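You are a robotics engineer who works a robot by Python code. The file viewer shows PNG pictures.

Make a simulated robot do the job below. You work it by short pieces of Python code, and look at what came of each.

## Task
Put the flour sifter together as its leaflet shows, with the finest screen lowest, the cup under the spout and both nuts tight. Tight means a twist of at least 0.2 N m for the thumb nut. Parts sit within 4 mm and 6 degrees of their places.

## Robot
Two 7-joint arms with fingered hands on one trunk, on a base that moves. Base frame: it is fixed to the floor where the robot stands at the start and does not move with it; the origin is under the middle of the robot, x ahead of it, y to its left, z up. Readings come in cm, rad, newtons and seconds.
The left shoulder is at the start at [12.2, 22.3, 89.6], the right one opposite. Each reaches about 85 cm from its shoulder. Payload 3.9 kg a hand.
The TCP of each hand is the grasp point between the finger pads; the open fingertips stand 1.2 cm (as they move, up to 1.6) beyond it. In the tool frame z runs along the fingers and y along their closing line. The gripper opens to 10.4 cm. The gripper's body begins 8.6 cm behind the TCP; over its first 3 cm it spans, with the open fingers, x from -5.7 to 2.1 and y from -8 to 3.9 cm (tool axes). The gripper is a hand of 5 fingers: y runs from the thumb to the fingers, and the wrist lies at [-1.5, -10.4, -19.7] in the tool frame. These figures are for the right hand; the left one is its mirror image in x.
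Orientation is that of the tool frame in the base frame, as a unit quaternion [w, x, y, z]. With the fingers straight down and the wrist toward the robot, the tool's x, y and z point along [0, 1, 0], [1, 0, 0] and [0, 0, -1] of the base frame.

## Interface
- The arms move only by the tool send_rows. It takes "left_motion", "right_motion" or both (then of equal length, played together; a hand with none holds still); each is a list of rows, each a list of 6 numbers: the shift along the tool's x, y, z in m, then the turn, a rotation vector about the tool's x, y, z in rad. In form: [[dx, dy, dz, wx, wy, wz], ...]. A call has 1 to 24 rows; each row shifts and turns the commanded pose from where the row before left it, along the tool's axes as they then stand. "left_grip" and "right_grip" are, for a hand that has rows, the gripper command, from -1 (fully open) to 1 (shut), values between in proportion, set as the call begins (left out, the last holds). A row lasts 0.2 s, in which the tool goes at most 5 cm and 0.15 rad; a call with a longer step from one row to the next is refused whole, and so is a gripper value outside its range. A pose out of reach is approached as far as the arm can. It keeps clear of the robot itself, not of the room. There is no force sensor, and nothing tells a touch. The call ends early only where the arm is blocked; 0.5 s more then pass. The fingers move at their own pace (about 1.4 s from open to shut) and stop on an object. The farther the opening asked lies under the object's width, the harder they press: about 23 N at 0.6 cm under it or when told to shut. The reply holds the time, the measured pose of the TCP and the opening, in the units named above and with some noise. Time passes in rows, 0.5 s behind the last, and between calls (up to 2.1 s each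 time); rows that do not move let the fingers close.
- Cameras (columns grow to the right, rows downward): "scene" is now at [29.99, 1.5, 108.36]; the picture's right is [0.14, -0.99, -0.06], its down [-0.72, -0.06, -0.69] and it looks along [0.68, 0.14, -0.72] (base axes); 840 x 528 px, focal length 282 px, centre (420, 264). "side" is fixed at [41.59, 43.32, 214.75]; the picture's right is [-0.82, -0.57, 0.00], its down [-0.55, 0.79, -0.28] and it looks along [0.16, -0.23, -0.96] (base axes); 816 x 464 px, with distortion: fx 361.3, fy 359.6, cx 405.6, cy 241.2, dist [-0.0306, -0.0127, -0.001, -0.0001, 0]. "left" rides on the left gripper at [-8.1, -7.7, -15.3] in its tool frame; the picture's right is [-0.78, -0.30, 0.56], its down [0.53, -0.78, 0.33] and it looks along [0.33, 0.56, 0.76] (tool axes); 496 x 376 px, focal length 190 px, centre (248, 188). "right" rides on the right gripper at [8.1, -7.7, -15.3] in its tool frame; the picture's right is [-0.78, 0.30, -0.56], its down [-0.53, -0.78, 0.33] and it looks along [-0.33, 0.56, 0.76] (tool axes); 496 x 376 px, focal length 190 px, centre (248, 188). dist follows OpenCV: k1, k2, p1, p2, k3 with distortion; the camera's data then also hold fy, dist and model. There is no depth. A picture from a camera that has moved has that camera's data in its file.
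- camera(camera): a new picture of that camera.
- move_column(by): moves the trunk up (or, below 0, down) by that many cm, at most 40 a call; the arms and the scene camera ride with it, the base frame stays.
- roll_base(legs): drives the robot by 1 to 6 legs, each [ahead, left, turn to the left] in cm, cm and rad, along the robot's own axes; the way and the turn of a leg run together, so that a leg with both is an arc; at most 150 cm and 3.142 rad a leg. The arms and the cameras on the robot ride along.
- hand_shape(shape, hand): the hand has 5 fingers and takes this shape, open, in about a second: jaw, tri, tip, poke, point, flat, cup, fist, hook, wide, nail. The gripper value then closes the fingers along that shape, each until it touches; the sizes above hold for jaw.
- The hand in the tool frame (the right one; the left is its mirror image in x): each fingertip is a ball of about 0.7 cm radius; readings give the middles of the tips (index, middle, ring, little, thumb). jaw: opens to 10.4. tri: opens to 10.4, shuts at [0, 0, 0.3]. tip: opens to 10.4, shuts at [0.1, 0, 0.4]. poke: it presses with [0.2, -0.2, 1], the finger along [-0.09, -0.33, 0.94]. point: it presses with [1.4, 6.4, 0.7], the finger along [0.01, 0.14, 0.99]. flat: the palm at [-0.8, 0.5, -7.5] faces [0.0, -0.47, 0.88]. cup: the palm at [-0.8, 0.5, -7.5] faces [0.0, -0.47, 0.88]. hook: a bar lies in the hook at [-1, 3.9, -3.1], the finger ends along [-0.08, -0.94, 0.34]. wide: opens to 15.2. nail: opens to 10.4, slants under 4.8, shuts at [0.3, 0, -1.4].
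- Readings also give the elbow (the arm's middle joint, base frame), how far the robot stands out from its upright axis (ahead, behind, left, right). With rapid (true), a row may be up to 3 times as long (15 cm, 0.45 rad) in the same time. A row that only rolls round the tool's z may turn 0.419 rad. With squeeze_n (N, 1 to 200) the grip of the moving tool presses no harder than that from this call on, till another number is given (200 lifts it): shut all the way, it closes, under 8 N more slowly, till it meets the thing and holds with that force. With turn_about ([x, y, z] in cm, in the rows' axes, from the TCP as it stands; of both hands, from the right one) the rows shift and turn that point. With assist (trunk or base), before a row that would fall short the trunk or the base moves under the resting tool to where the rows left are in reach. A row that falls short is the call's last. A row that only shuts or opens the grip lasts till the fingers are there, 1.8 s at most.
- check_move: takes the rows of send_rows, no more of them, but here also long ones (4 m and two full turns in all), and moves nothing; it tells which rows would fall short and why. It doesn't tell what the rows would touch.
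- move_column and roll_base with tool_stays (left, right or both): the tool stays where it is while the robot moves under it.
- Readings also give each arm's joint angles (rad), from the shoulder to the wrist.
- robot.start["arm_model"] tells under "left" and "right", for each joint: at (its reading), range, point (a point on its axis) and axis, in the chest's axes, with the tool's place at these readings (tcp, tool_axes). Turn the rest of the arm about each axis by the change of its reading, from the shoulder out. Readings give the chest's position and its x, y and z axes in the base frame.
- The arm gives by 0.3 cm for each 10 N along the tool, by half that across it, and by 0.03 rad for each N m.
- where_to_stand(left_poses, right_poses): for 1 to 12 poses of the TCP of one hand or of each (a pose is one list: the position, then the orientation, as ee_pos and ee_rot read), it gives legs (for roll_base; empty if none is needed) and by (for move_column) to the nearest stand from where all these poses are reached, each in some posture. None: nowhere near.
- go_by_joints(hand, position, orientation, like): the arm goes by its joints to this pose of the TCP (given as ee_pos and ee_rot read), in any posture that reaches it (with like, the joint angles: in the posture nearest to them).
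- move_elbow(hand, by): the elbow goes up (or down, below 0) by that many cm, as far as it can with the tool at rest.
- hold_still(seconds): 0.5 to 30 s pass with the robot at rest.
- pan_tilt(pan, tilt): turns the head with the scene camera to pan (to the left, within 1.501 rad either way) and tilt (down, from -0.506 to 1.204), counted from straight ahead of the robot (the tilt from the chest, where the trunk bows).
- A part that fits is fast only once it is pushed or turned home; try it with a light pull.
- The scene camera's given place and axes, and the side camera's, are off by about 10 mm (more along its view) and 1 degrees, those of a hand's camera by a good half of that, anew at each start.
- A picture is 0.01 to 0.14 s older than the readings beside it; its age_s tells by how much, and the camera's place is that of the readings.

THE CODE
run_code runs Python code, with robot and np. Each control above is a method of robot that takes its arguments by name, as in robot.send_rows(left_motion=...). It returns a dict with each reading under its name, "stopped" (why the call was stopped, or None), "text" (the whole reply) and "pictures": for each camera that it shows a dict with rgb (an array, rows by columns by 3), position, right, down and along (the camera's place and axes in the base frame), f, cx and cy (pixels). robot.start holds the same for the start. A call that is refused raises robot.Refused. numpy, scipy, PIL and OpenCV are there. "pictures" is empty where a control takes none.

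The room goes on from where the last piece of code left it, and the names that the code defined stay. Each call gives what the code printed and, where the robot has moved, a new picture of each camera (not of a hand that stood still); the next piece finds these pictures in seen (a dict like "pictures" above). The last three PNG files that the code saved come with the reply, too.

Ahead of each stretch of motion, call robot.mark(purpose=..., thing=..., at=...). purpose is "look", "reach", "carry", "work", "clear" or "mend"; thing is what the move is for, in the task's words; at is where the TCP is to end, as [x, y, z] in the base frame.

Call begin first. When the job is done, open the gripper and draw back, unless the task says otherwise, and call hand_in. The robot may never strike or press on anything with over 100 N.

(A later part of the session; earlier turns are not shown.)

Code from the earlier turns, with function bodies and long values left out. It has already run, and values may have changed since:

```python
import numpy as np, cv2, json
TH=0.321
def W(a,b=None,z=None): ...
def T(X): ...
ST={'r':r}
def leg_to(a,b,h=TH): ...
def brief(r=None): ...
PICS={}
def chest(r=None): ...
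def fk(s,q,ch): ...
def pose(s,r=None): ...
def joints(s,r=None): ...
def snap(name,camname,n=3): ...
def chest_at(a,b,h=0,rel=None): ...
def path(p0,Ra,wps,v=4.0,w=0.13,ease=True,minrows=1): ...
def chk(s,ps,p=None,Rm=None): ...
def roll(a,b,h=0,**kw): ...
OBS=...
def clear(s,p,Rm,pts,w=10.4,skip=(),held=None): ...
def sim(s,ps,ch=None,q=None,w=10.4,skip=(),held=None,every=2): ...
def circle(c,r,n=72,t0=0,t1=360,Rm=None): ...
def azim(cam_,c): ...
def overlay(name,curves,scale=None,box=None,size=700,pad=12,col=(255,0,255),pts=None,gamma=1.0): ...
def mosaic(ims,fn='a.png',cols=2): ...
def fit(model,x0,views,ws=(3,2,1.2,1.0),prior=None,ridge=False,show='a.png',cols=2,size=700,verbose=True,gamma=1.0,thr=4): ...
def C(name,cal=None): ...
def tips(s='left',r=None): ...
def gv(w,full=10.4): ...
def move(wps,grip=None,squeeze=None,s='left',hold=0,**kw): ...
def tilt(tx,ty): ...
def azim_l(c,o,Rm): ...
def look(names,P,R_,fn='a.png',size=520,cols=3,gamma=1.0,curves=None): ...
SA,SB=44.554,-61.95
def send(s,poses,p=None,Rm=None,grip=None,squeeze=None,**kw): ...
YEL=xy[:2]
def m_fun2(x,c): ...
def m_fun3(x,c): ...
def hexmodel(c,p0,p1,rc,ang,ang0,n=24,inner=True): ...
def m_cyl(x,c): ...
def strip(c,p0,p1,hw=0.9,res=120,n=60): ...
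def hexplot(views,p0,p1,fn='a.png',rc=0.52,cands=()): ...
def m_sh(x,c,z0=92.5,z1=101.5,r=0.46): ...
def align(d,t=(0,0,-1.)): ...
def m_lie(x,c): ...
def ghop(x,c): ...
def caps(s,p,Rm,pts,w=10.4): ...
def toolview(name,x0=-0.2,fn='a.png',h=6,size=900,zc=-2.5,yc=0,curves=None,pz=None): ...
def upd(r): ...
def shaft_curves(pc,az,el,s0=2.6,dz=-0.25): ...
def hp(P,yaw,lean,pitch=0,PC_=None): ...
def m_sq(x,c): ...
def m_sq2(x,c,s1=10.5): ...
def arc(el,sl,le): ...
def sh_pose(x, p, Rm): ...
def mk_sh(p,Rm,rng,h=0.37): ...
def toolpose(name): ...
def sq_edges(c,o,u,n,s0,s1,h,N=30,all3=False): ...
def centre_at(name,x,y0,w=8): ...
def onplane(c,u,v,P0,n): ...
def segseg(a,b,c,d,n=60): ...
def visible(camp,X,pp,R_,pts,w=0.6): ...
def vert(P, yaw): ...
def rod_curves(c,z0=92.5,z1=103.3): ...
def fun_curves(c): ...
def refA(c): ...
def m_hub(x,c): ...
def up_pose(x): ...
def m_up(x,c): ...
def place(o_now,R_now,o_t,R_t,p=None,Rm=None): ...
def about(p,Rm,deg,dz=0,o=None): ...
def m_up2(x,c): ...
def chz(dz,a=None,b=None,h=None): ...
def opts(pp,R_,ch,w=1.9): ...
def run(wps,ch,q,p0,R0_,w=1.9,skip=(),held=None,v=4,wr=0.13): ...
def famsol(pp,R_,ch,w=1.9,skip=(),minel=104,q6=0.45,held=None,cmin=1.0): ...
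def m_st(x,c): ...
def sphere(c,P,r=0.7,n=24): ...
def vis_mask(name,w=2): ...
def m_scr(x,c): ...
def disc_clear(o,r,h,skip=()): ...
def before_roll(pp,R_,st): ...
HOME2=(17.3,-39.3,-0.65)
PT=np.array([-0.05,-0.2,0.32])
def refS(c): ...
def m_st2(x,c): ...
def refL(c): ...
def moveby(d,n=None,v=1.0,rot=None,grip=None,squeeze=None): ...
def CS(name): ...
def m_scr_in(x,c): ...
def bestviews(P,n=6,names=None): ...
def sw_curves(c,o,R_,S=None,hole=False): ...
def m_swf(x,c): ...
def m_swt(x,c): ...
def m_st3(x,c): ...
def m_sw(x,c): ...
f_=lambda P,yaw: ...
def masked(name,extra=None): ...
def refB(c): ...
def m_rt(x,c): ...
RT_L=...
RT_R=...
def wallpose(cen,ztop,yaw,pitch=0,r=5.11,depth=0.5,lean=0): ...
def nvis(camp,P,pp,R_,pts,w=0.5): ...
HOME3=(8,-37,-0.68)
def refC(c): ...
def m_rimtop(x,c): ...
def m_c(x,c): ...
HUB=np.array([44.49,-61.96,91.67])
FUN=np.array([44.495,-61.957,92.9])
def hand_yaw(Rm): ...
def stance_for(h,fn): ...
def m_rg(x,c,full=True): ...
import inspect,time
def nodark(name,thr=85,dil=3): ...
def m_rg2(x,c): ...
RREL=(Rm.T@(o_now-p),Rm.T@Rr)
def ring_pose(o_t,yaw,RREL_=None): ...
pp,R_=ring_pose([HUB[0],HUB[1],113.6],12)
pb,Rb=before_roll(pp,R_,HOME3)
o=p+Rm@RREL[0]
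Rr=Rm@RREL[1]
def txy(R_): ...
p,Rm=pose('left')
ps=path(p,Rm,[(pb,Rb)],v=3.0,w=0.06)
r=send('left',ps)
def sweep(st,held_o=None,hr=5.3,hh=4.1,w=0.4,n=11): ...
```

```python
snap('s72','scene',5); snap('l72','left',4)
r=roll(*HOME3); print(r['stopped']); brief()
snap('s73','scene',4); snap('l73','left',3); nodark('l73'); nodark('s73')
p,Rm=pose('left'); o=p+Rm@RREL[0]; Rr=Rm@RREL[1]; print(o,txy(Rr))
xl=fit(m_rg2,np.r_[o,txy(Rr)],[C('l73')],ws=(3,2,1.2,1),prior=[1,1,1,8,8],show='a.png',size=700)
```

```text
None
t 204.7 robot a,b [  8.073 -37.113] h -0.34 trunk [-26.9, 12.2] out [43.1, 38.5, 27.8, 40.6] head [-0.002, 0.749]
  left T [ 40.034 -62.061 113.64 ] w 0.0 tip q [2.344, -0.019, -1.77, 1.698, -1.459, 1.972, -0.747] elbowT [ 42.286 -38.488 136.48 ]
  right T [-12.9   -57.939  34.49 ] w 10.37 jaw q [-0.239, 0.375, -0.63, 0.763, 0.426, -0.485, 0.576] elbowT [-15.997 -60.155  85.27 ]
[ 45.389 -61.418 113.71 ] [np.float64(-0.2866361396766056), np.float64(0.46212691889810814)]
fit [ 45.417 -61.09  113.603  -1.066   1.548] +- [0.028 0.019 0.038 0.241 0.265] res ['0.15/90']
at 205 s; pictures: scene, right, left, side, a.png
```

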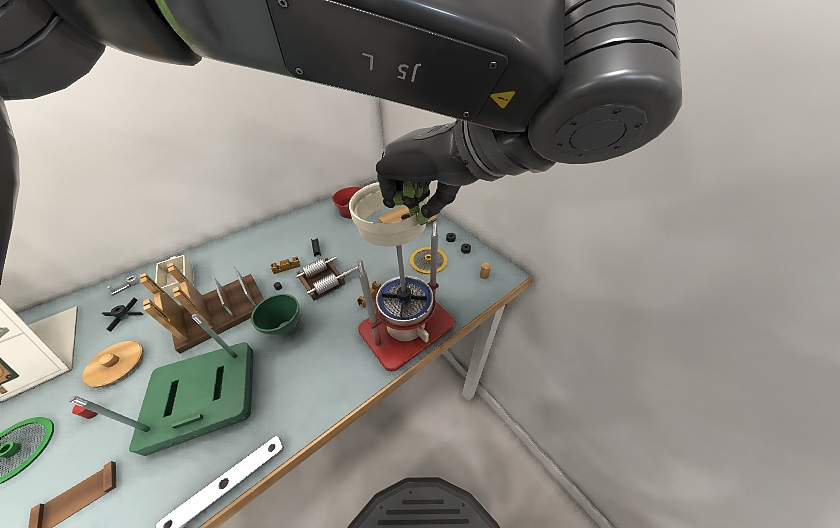

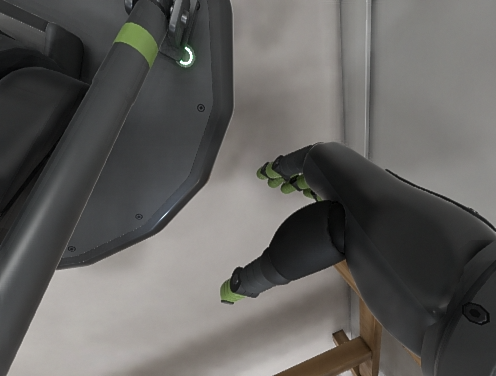

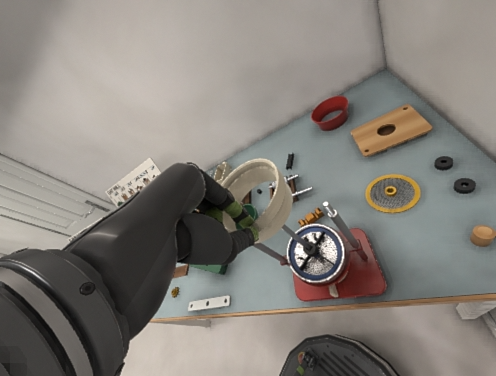

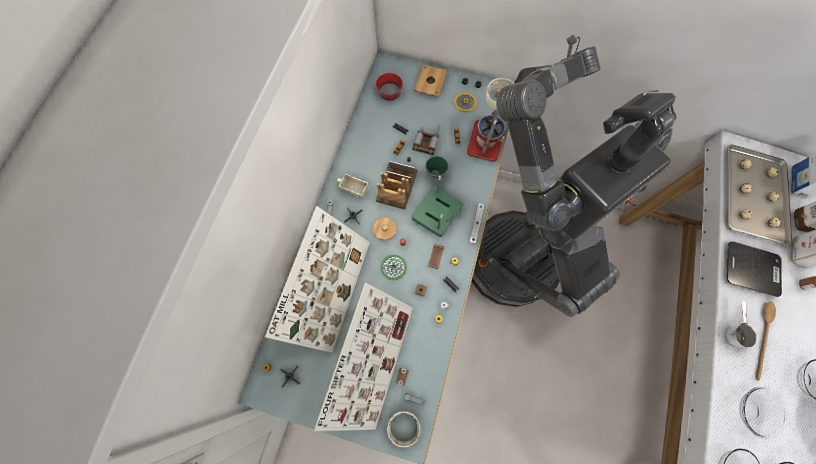

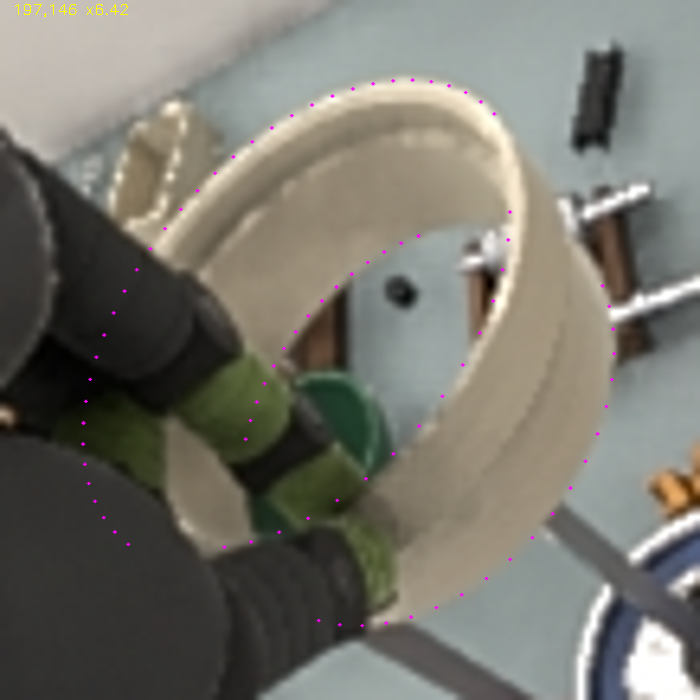

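```python
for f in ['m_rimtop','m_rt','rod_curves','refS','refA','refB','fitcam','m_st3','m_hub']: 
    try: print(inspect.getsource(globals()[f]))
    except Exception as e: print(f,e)
c=CS('s73')
xs=fit(m_rg2,np.r_[o,txy(Rr)],[c],ws=(3,2,1.2,1),prior=[1,1,0.1,8,8],show='a.png',size=700)
PICS['s73'].pop('mask'); c=CS('s73')
mosaic([overlay(c,[circle(FUN,5.3,60),np.array([RT_L,RT_R]),circle([HUB[0],HUB[1],92.17],4.0,40)],size=900)],'b.png',1)
```

```text
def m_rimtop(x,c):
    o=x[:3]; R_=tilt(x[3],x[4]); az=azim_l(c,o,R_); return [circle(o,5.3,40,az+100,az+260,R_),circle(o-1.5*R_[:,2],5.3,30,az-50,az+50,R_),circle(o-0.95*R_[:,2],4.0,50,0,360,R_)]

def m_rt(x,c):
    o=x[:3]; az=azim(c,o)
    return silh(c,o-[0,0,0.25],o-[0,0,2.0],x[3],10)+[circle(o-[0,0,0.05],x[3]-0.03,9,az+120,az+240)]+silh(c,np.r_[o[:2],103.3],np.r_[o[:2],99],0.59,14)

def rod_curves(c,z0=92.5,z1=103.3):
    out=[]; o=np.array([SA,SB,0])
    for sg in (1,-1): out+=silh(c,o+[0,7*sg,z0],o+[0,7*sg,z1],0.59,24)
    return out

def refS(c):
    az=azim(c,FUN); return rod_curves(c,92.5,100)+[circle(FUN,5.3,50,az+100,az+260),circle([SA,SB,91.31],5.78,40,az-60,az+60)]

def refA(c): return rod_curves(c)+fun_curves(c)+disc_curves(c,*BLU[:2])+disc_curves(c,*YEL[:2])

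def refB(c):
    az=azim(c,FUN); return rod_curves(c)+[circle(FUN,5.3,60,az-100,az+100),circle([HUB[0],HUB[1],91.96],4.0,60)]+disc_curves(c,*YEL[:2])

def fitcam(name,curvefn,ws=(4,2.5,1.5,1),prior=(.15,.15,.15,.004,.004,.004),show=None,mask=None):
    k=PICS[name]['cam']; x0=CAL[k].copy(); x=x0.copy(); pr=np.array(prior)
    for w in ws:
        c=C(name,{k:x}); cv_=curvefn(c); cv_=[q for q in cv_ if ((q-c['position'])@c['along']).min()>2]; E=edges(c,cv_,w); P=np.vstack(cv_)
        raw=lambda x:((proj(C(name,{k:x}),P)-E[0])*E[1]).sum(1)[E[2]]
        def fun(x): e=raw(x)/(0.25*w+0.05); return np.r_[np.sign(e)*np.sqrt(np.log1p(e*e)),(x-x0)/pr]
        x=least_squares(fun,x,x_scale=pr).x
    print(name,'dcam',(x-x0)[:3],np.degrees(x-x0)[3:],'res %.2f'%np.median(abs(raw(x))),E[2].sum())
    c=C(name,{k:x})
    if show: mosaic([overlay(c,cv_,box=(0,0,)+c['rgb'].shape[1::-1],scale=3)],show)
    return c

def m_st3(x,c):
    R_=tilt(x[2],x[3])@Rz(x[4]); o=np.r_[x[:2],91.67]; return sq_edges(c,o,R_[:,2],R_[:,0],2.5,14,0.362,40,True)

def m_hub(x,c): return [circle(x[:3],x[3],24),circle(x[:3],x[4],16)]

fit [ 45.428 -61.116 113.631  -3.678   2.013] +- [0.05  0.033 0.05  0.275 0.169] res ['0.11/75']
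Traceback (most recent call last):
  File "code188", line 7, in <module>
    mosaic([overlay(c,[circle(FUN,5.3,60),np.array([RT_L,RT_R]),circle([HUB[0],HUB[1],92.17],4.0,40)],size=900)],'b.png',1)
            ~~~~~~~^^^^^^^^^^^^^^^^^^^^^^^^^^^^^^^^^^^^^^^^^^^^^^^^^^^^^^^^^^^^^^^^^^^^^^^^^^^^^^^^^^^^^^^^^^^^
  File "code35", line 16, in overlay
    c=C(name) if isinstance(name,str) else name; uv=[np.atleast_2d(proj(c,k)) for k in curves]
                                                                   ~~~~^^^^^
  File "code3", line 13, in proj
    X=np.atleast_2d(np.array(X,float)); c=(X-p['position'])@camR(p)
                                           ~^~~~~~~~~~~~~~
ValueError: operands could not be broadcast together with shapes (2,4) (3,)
at 205 s; pictures: a.png
```

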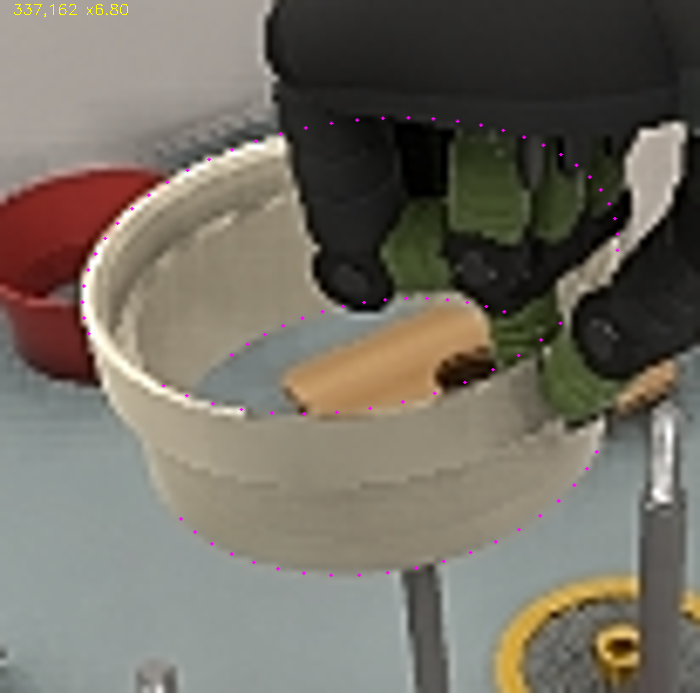

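```python
c=CS('s73')
def m_stand(x,c):
    d=np.array([x[0],x[1],x[2]]); F=FUN+d; az=azim(c,F)
    return [k+d for k in rod_curves(c,93,103)]+[circle(F,5.3,50,az+110,az+250),circle(np.r_[HUB[:2],92.17]+d,4.0,40,az+90,az+270),circle(np.array([SA,SB,91.31])+d,5.78,40,az-60,az+60)]
d=fit(m_stand,[0,0,0],[c],ws=(2,1.2,1),prior=[1,1,0.02],show='b.png',size=800)
nodark('s73')
xj=fit(m_rg2,xs,[CS('s73'),C('l73')],ws=(2,1.2,1),prior=[1,1,1,8,8],show='a.png',size=800)
```

```text
fit [ 0.05   0.012 -0.02 ] +- [0.015 0.01  0.018] res ['0.21/220']
fit [ 45.374 -61.1   113.668  -1.676   1.944] +- [0.016 0.008 0.015 0.178 0.098] res ['0.17/74', '0.14/88']
at 205 s; pictures: b.png, a.png
```

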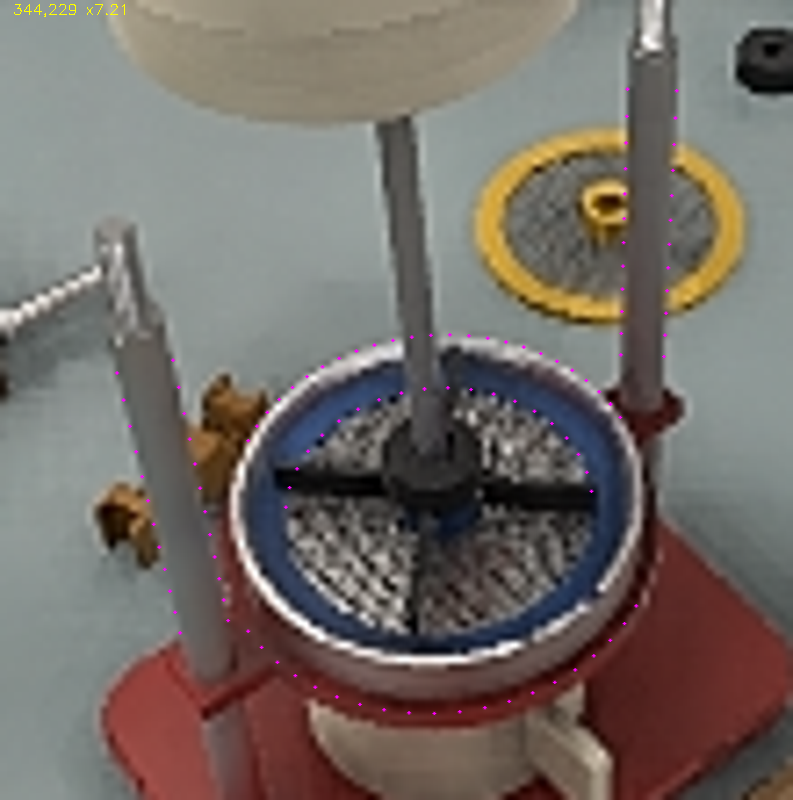

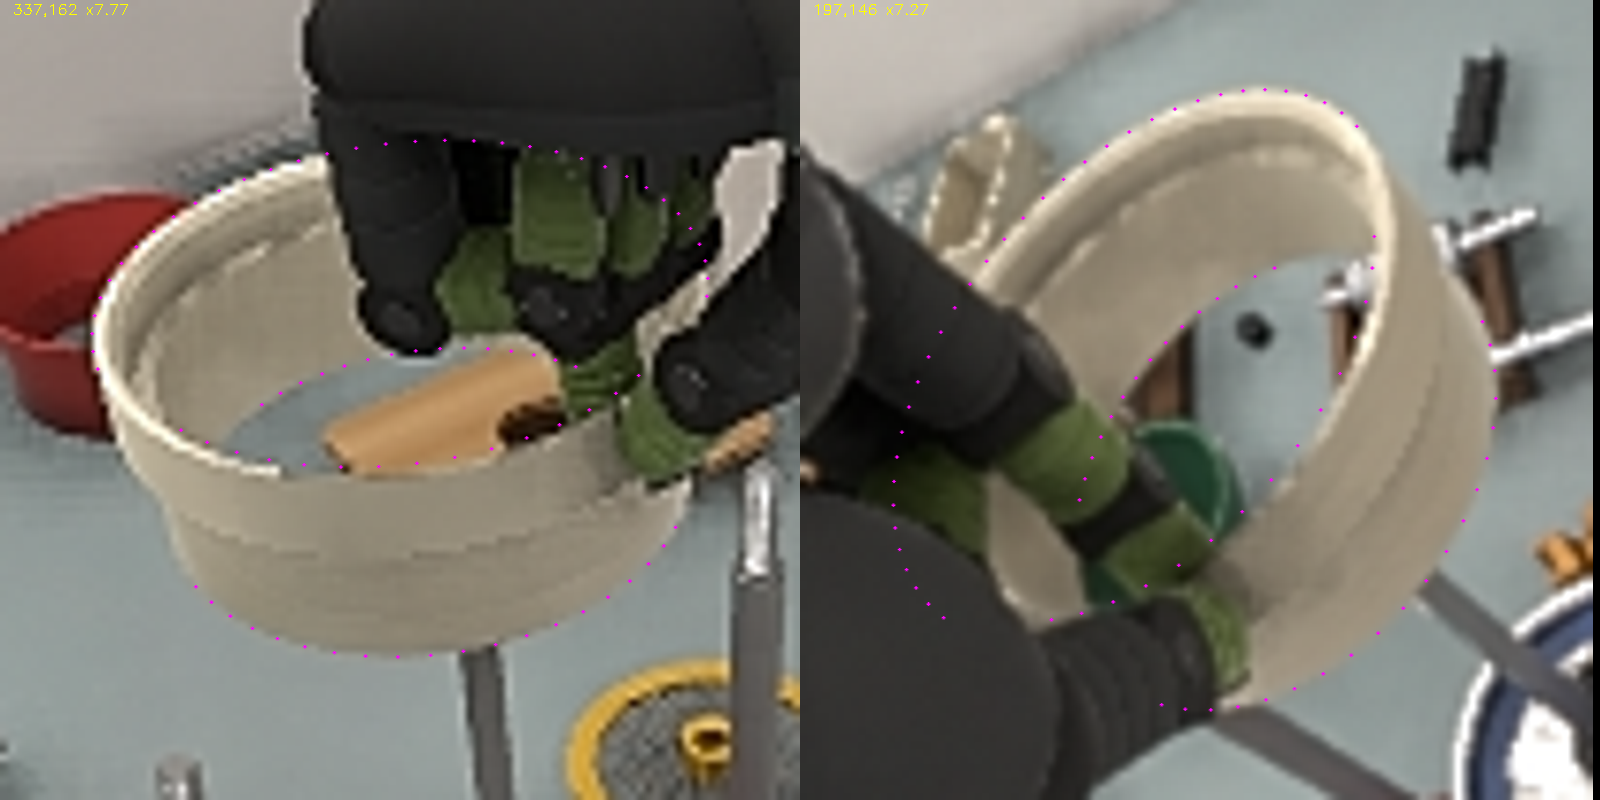

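```python
p,Rm=pose('left')
o_now=np.array([45.39,-61.11,113.65]); Rr=tilt(-2.0,1.9)
RREL=(Rm.T@(o_now-p),Rm.T@Rr); yw=hand_yaw(Rm); print(yw)
cen=FUN[:2]+[0.04,0.01]
w1=ring_pose([*cen,111.3],yw); w2=ring_pose([*cen,104],yw); w3=ring_pose([*cen,98.4],yw)
ps=path(p,Rm,[w1,w2,w3],v=1.8,w=0.04); print(len(ps)); sim('left',ps,w=0.4,every=2,skip=('funnel',)); print(chk('left',ps))
n1=[i for i,(pp,R_) in enumerate(ps) if pp[2]<104.5][0]; print(n1)
r=send('left',ps[:n1+1]); print(r['stopped']); brief()
snap('s74','scene',4); snap('l74','left',3); nodark('l74'); nodark('s74')
p,Rm=pose('left'); o=p+Rm@RREL[0]; Rr=Rm@RREL[1]; print(o,txy(Rr))
xs=fit(m_rg2,np.r_[o,txy(Rr)],[CS('s74')],ws=(2,1.2,1),prior=[1,1,0.1,8,8],show=None)
xj=fit(m_rg2,xs,[CS('s74'),C('l74')],ws=(2,1.2,1),prior=[1,1,1,8,8],show='a.png',size=800)
```

```text
12.721766089138491
10
0 [ 40. -62. 113.] [ 2.33 -0.05 -1.78  1.68 -1.46  1.97 -0.74]  el [ 41. -39. 136.] 5.4 index-shaft
2 [ 39. -63. 110.] [ 2.28 -0.11 -1.83  1.69 -1.48  1.96 -0.68]  el [ 41. -41. 135.] 3.7 index-shaft
4 [ 39. -63. 106.] [ 2.23 -0.13 -1.87  1.72 -1.51  1.92 -0.61]  el [ 41. -42. 133.] 2.9 index-shaft
6 [ 39. -63. 102.] [ 2.17 -0.15 -1.92  1.74 -1.54  1.89 -0.55]  el [ 42. -43. 131.] 2.3 index-shaft
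8 [ 39. -63.  99.] [ 2.11 -0.18 -1.98  1.74 -1.58  1.85 -0.5 ]  el [ 42. -45. 129.] 2.3 index-shaft
9 [ 39. -63.  98.] [ 2.09 -0.18 -1.99  1.74 -1.58  1.84 -0.49]  el [ 42. -45. 129.] 2.3 index-shaft
every row is in reach
5
None
t 206.5 robot a,b [  8.073 -37.113] h -0.34 trunk [-26.9, 12.2] out [43.0, 38.4, 28.2, 40.5] head [-0.002, 0.749]
  left T [ 39.275 -63.042 104.12 ] w 0.0 tip q [2.105, -0.112, -1.824, 1.735, -1.606, 2.004, -0.576] elbowT [ 43.327 -43.534 129.93 ]
  right T [-12.998 -58.012  34.45 ] w 10.37 jaw q [-0.23, 0.368, -0.635, 0.74, 0.436, -0.475, 0.564] elbowT [-15.728 -60.487  85.5  ]
[ 44.62  -62.053 104.357] [np.float64(-0.04172262832345476), np.float64(-0.17789465243103328)]
fit [ 44.482 -62.178 104.454  -0.487  -0.502] +- [0.074 0.034 0.079 0.301 0.196] res ['0.12/76']
fit [ 44.483 -62.079 104.228   0.551  -1.32 ] +- [0.022 0.009 0.019 0.144 0.109] res ['0.37/69', '0.12/89']
at 206 s; pictures: scene, left, side, a.png
```

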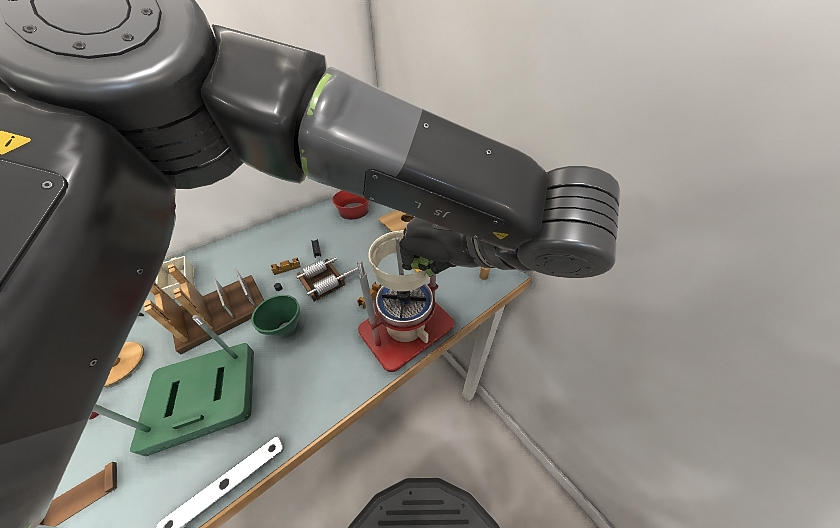

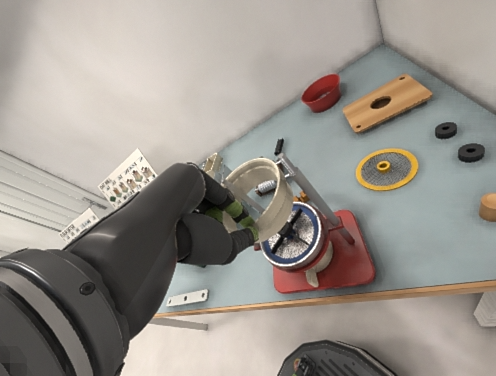

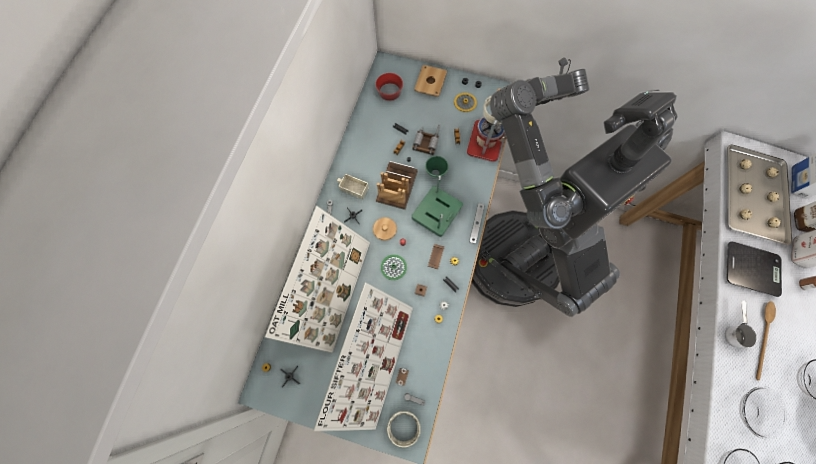

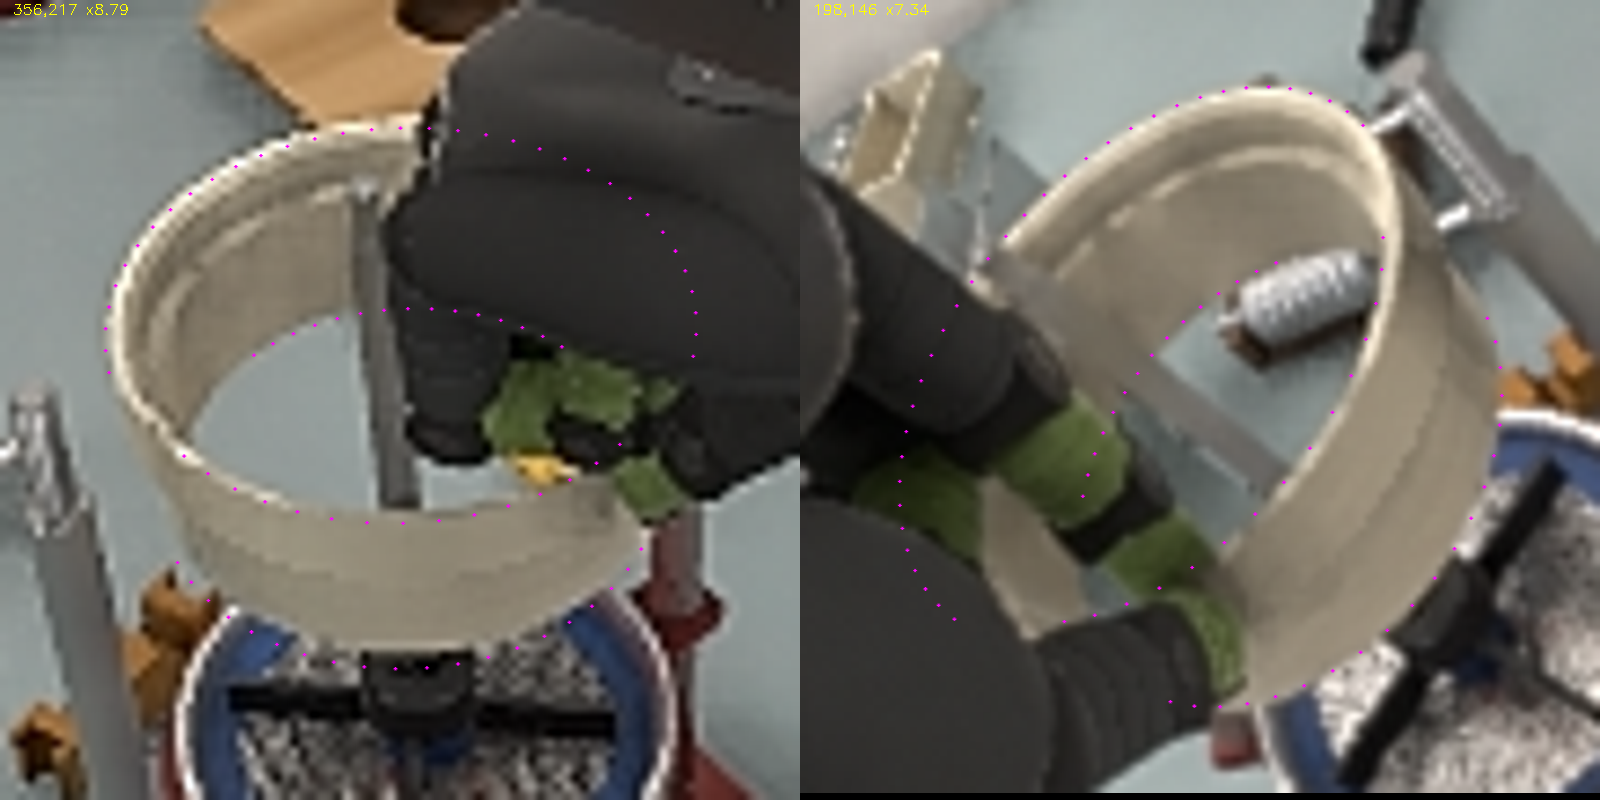

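```python
p,Rm=pose('left')
o_now=np.array([44.5,-62.15,104.42]); Rr=tilt(-0.3,-0.5)
RREL=(Rm.T@(o_now-p),Rm.T@Rr); yw=hand_yaw(Rm)
r=move([ring_pose([*cen,97.9],yw)],v=1.6,w=0.04); print(r['stopped']); brief()
snap('s75','scene',5); snap('l75','left',3); nodark('l75'); nodark('s75')
p,Rm=pose('left'); o=p+Rm@RREL[0]; Rr=Rm@RREL[1]; print(o,txy(Rr))
xs=fit(m_rg2,np.r_[o,txy(Rr)],[CS('s75')],ws=(2,1.2,1),prior=[1,1,0.1,3,3],show='a.png',size=800)
xl=fit(m_rg2,np.r_[o,txy(Rr)],[C('l75')],ws=(2,1.2,1),prior=[1,1,1,8,8],show='b.png',size=800)
```

```text
None
t 208.1 robot a,b [  8.073 -37.113] h -0.34 trunk [-26.9, 12.2] out [42.9, 38.5, 28.2, 40.7] head [-0.002, 0.749]
  left T [ 39.203 -62.881  97.61 ] w 0.0 tip q [1.936, -0.127, -1.869, 1.751, -1.724, 2.014, -0.492] elbowT [ 44.691 -44.883 124.71 ]
  right T [-13.042 -58.05   34.45 ] w 10.37 jaw q [-0.239, 0.375, -0.63, 0.761, 0.428, -0.485, 0.574] elbowT [-16.044 -60.393  85.44 ]
[ 44.43  -62.     97.902] [np.float64(0.04978508697170028), np.float64(-0.3569595316825008)]
fit [ 44.494 -62.045  97.903   0.46   -0.508] +- [0.205 0.1   0.099 1.107 2.334] res ['0.04/30']
fit [ 44.574 -62.074  97.834   0.547  -0.322] +- [0.091 0.057 0.134 0.483 0.871] res ['0.10/32']
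at 208 s; pictures: scene, left, side, a.png, b.png
```

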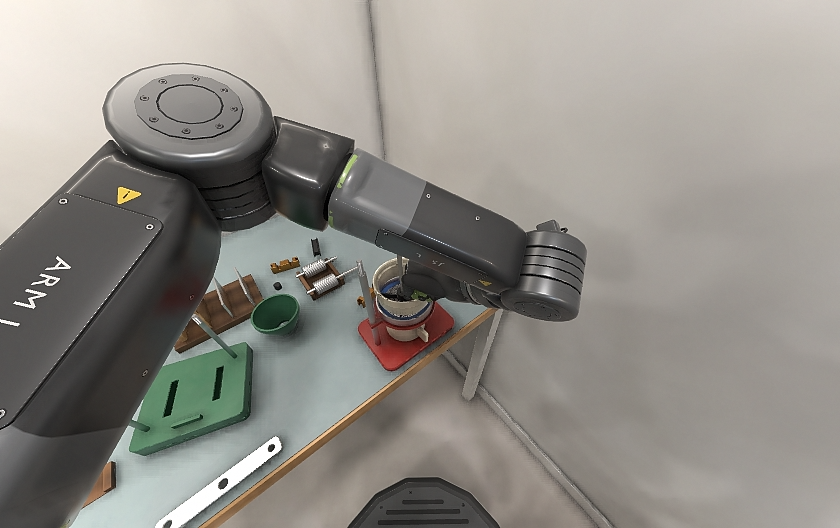

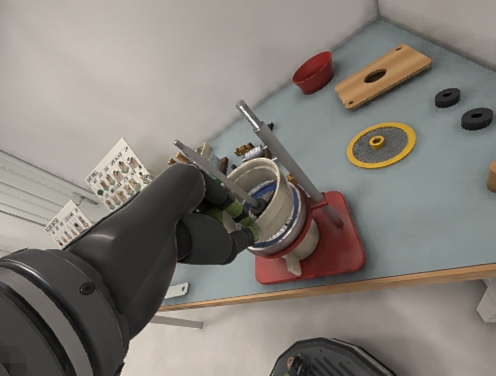

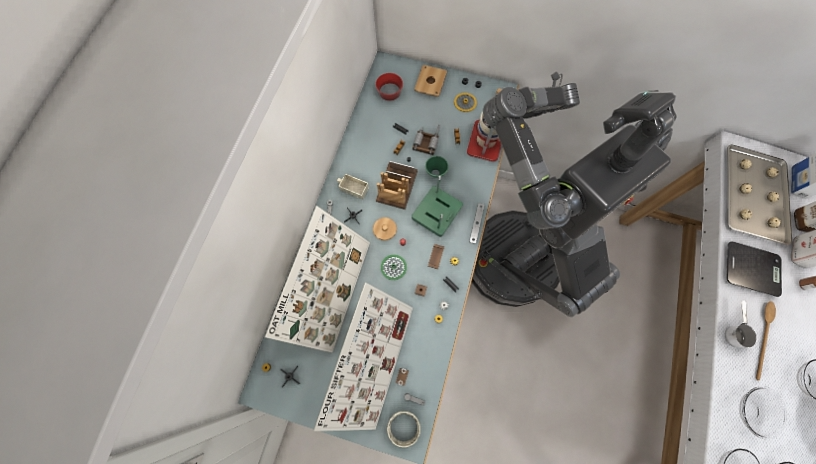

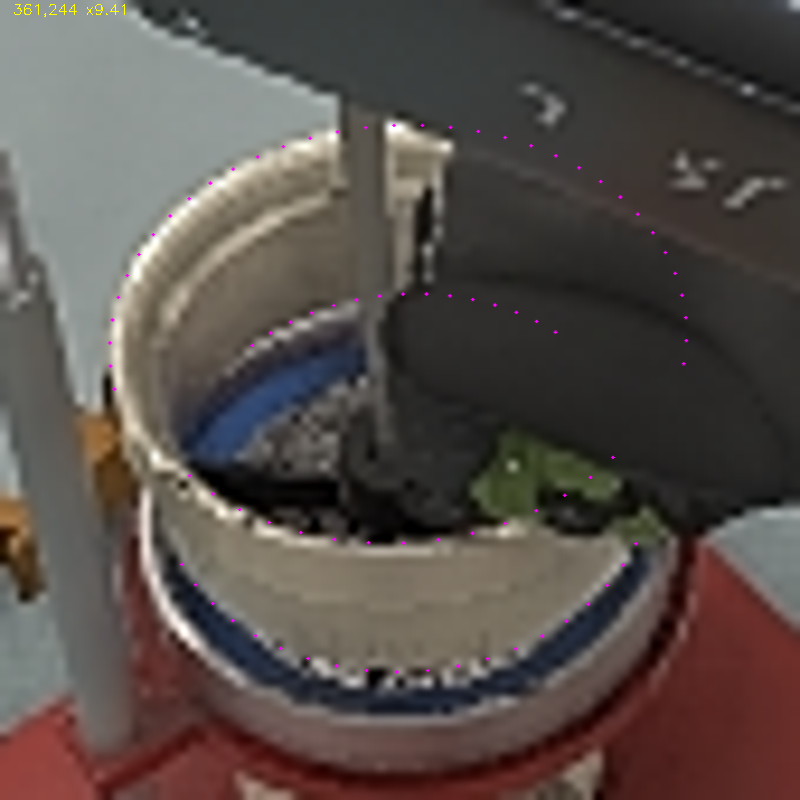

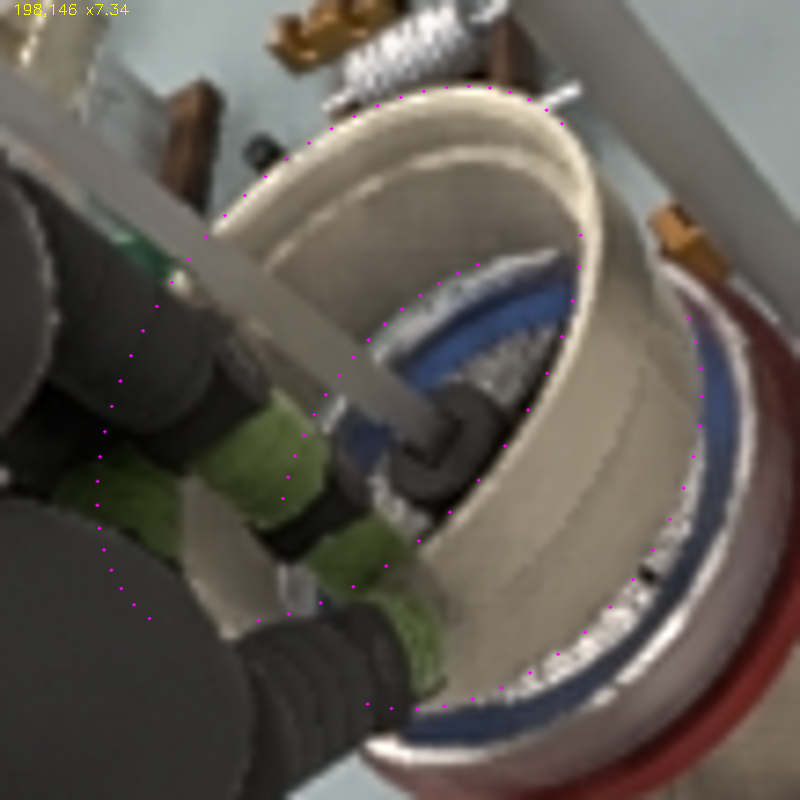

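```python
p,Rm=pose('left')
ps=[(p+[0.03,0.1,-0.55],Rm),(p+[0.03,0.1,-1.0],Rm),(p+[0.03,0.1,-1.4],Rm),(p+[0.03,0.1,-1.68],Rm)]
r=send('left',ps); print(r['stopped']); brief()
snap('s76','scene',5); snap('l76','left',3); nodark('l76',60); nodark('s76',70)
p,Rm=pose('left'); o=p+Rm@RREL[0]; Rr=Rm@RREL[1]; print(o,txy(Rr))
def m_rg3(x,c):
    o=x[:3]; R_=tilt(x[3],x[4]); az=azim_l(c,o,R_); z=R_[:,2]
    return [circle(o,5.3,70,az+75,az+285,R_),circle(o-1.5*z,5.3,40,az-65,az+65,R_),circle(o,4.98,30,az-60,az+60,R_)]
xs=fit(m_rg3,np.r_[o,txy(Rr)],[CS('s76')],ws=(2,1.2,1),prior=[1,1,0.3,3,3],show='a.png',size=800)
xl=fit(m_rg3,np.r_[o,txy(Rr)],[C('l76')],ws=(2,1.2,1),prior=[1,1,1,8,8],show='b.png',size=800)
```

```text
None
t 209.7 robot a,b [  8.076 -37.103] h -0.34 trunk [-26.9, 12.2] out [42.8, 38.5, 28.3, 40.7] head [-0.002, 0.749]
  left T [ 39.133 -62.9    96.04 ] w 0.0 tip q [1.909, -0.134, -1.894, 1.752, -1.74, 1.998, -0.471] elbowT [ 44.6   -45.001 123.71 ]
  right T [-13.001 -58.022  34.45 ] w 10.37 jaw q [-0.239, 0.375, -0.63, 0.761, 0.428, -0.483, 0.572] elbowT [-16.044 -60.393  85.44 ]
[ 44.36  -62.014  96.317] [np.float64(0.048025630627833035), np.float64(-0.18507653287333148)]
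fit [ 44.489 -61.898  96.323   0.131  -0.156] +- [0.169 0.081 0.25  0.681 0.65 ] res ['0.11/62']
fit [ 44.574 -61.706  96.06    1.585  -0.087] +- [0.126 0.062 0.126 0.387 0.608] res ['0.10/53']
at 210 s; pictures: scene, left, side, a.png, b.png
```

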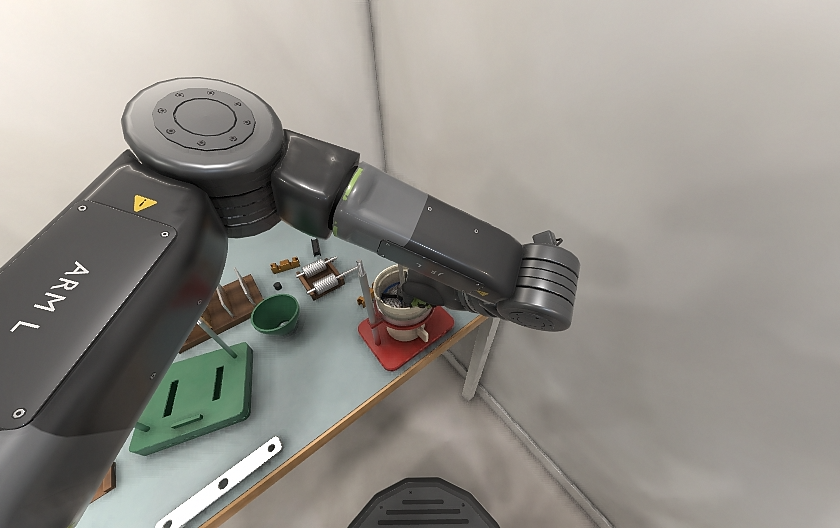

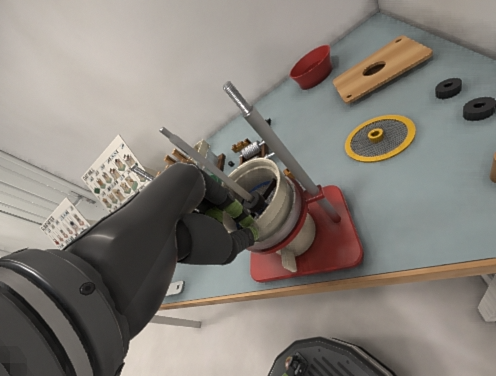

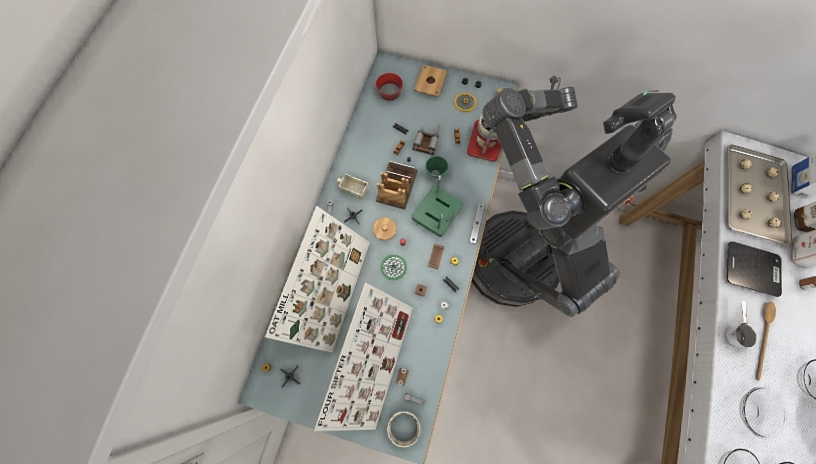

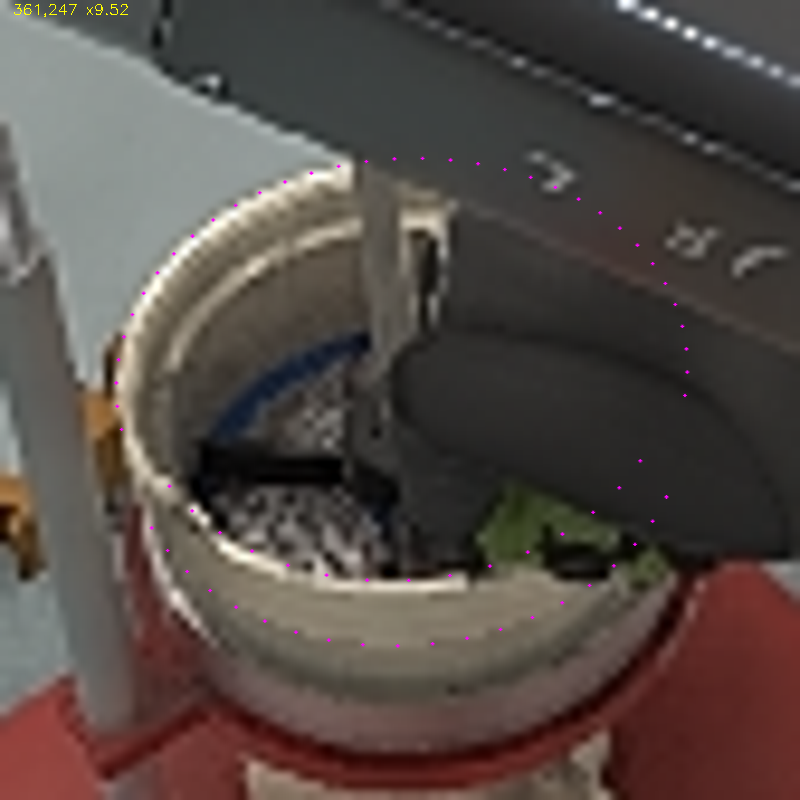

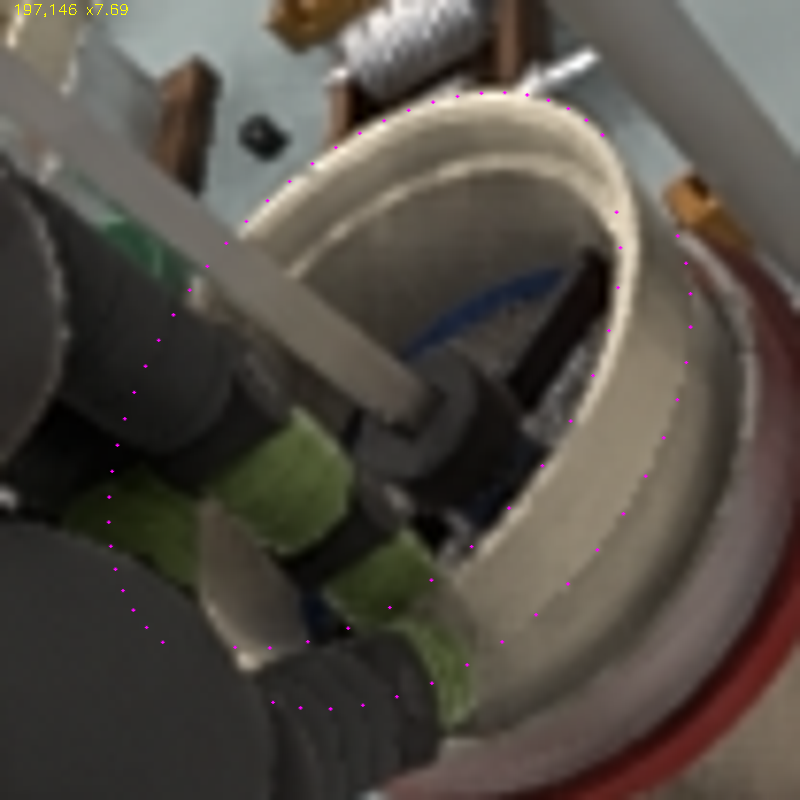

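```python
print({k:(len(v[0]),v[1]) for k,v in OBS.items()})
print(YEL)
for nm,st in (('H2',HOME2),('H3',(8.07,-37.1,-0.661)),('b',(17.3,-44,-0.5))):
    ch=chest_at(*st)
    for yaw in (-110,-89,-70,-50,-30,-10,10):
        pp,R_=hp([YEL[0],YEL[1],83.3],yaw,29,0,PT); print(nm,yaw,famsol(pp,R_,ch,w=3.2,cmin=-5))
```

```text
{'rodL': (24, 0.6), 'rodR': (24, 0.6), 'sring': (60, 0.45), 'grodR': (16, 0.4), 'grodL': (16, 0.4), 'gbase': (110, 0.5), 'rack': (236, 0.3), 'ghopper': (100, 0.2), 'rollers': (72, 0.3), 'tray': (70, 0.2), 'hopper': (36, 0.2), 'funnel': (60, 0.2), 'leafA': (816, 0.6), 'leafB': (816, 0.6), 'shaft': (30, 0.5)}
[ 57.434 -78.458]
H2 -110 None
H2 -89 None
H2 -70 (0.2, array([ 1.27,  0.3 , -1.46,  1.18, -1.59,  0.69, -2.81]), array([ 61., -35., 104.]), '0.2 upper-grodR')
H2 -50 (0.72, array([ 1.46,  0.33, -1.81,  1.41, -2.14,  0.53, -1.77]), array([ 63., -35., 110.]), '4.1 palmL-table')
H2 -30 (0.38, array([ 1.66,  0.21, -2.11,  1.53, -2.48,  0.7 , -0.89]), array([ 62., -39., 115.]), '3.1 fore-funnel')
H2 -10 (0.43, array([ 1.67,  0.09, -2.12,  1.54, -2.44,  1.03, -0.57]), array([ 60., -42., 116.]), '-0.4 fore-rodR')
H2 10 None
H3 -110 None
H3 -89 None
H3 -70 None
H3 -50 (0.53, array([ 1.43,  0.27, -1.74,  0.99, -1.56,  0.49, -2.47]), array([ 53., -35., 109.]), '4.1 palmL-table')
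H3 -30 (0.64, array([ 1.51,  0.26, -1.89,  1.19, -2.22,  0.58, -1.43]), array([ 53., -35., 111.]), '3.1 fore-rodL')
H3 -10 (0.49, array([ 1.58,  0.16, -2.01,  1.24, -2.37,  0.85, -0.89]), array([ 52., -38., 113.]), '-0.9 fore-shaft')
H3 10 None
b -110 None
b -89 None
b -70 (0.11, array([ 1.3 ,  0.23, -1.52,  1.2 , -1.51,  0.69, -2.89]), array([ 60., -35., 105.]), '0.4 upper-grodR')
b -50 (0.69, array([ 1.27,  0.29, -1.54,  1.44, -2.14,  0.69, -2.06]), array([ 60., -33., 104.]), '-0.9 upper-grodR')
b -30 (0.37, array([ 1.59,  0.2 , -2.  ,  1.57, -2.5 ,  0.72, -1.03]), array([ 61., -37., 113.]), '3.1 fore-funnel')
b -10 (0.4, array([ 1.7 ,  0.02, -2.16,  1.6 , -2.46,  0.98, -0.55]), array([ 59., -42., 117.]), '-0.4 fore-rodR')
b 10 None
at 210 s; pictures: none, as the robot has not moved
```

```python
robot.mark(purpose='clear',thing='ring',at=W(39,-63,110).tolist())
p,Rm=pose('left')
r=send('left',[(p+[0,0,-0.08],Rm)],grip=gv(2.0)); print(r['left_width']); print(tips().round(2))
OBS['ring1']=(np.vstack([circle(np.r_[HUB[:2],z],5.1,40) for z in (94.5,96.1)]),0.2)
snap('l77','left',2)
look(['l77'],[42,-62,97],7,size=700)
```

```text
2.0
[[ 40.88 -62.41  95.95]
 [ 37.28 -62.36 100.48]
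 [ 36.52 -60.73 101.13]
 [ 35.86 -59.68 101.71]
 [ 37.53 -63.18  95.06]]
at 211 s; pictures: scene, left, side, a.png
```

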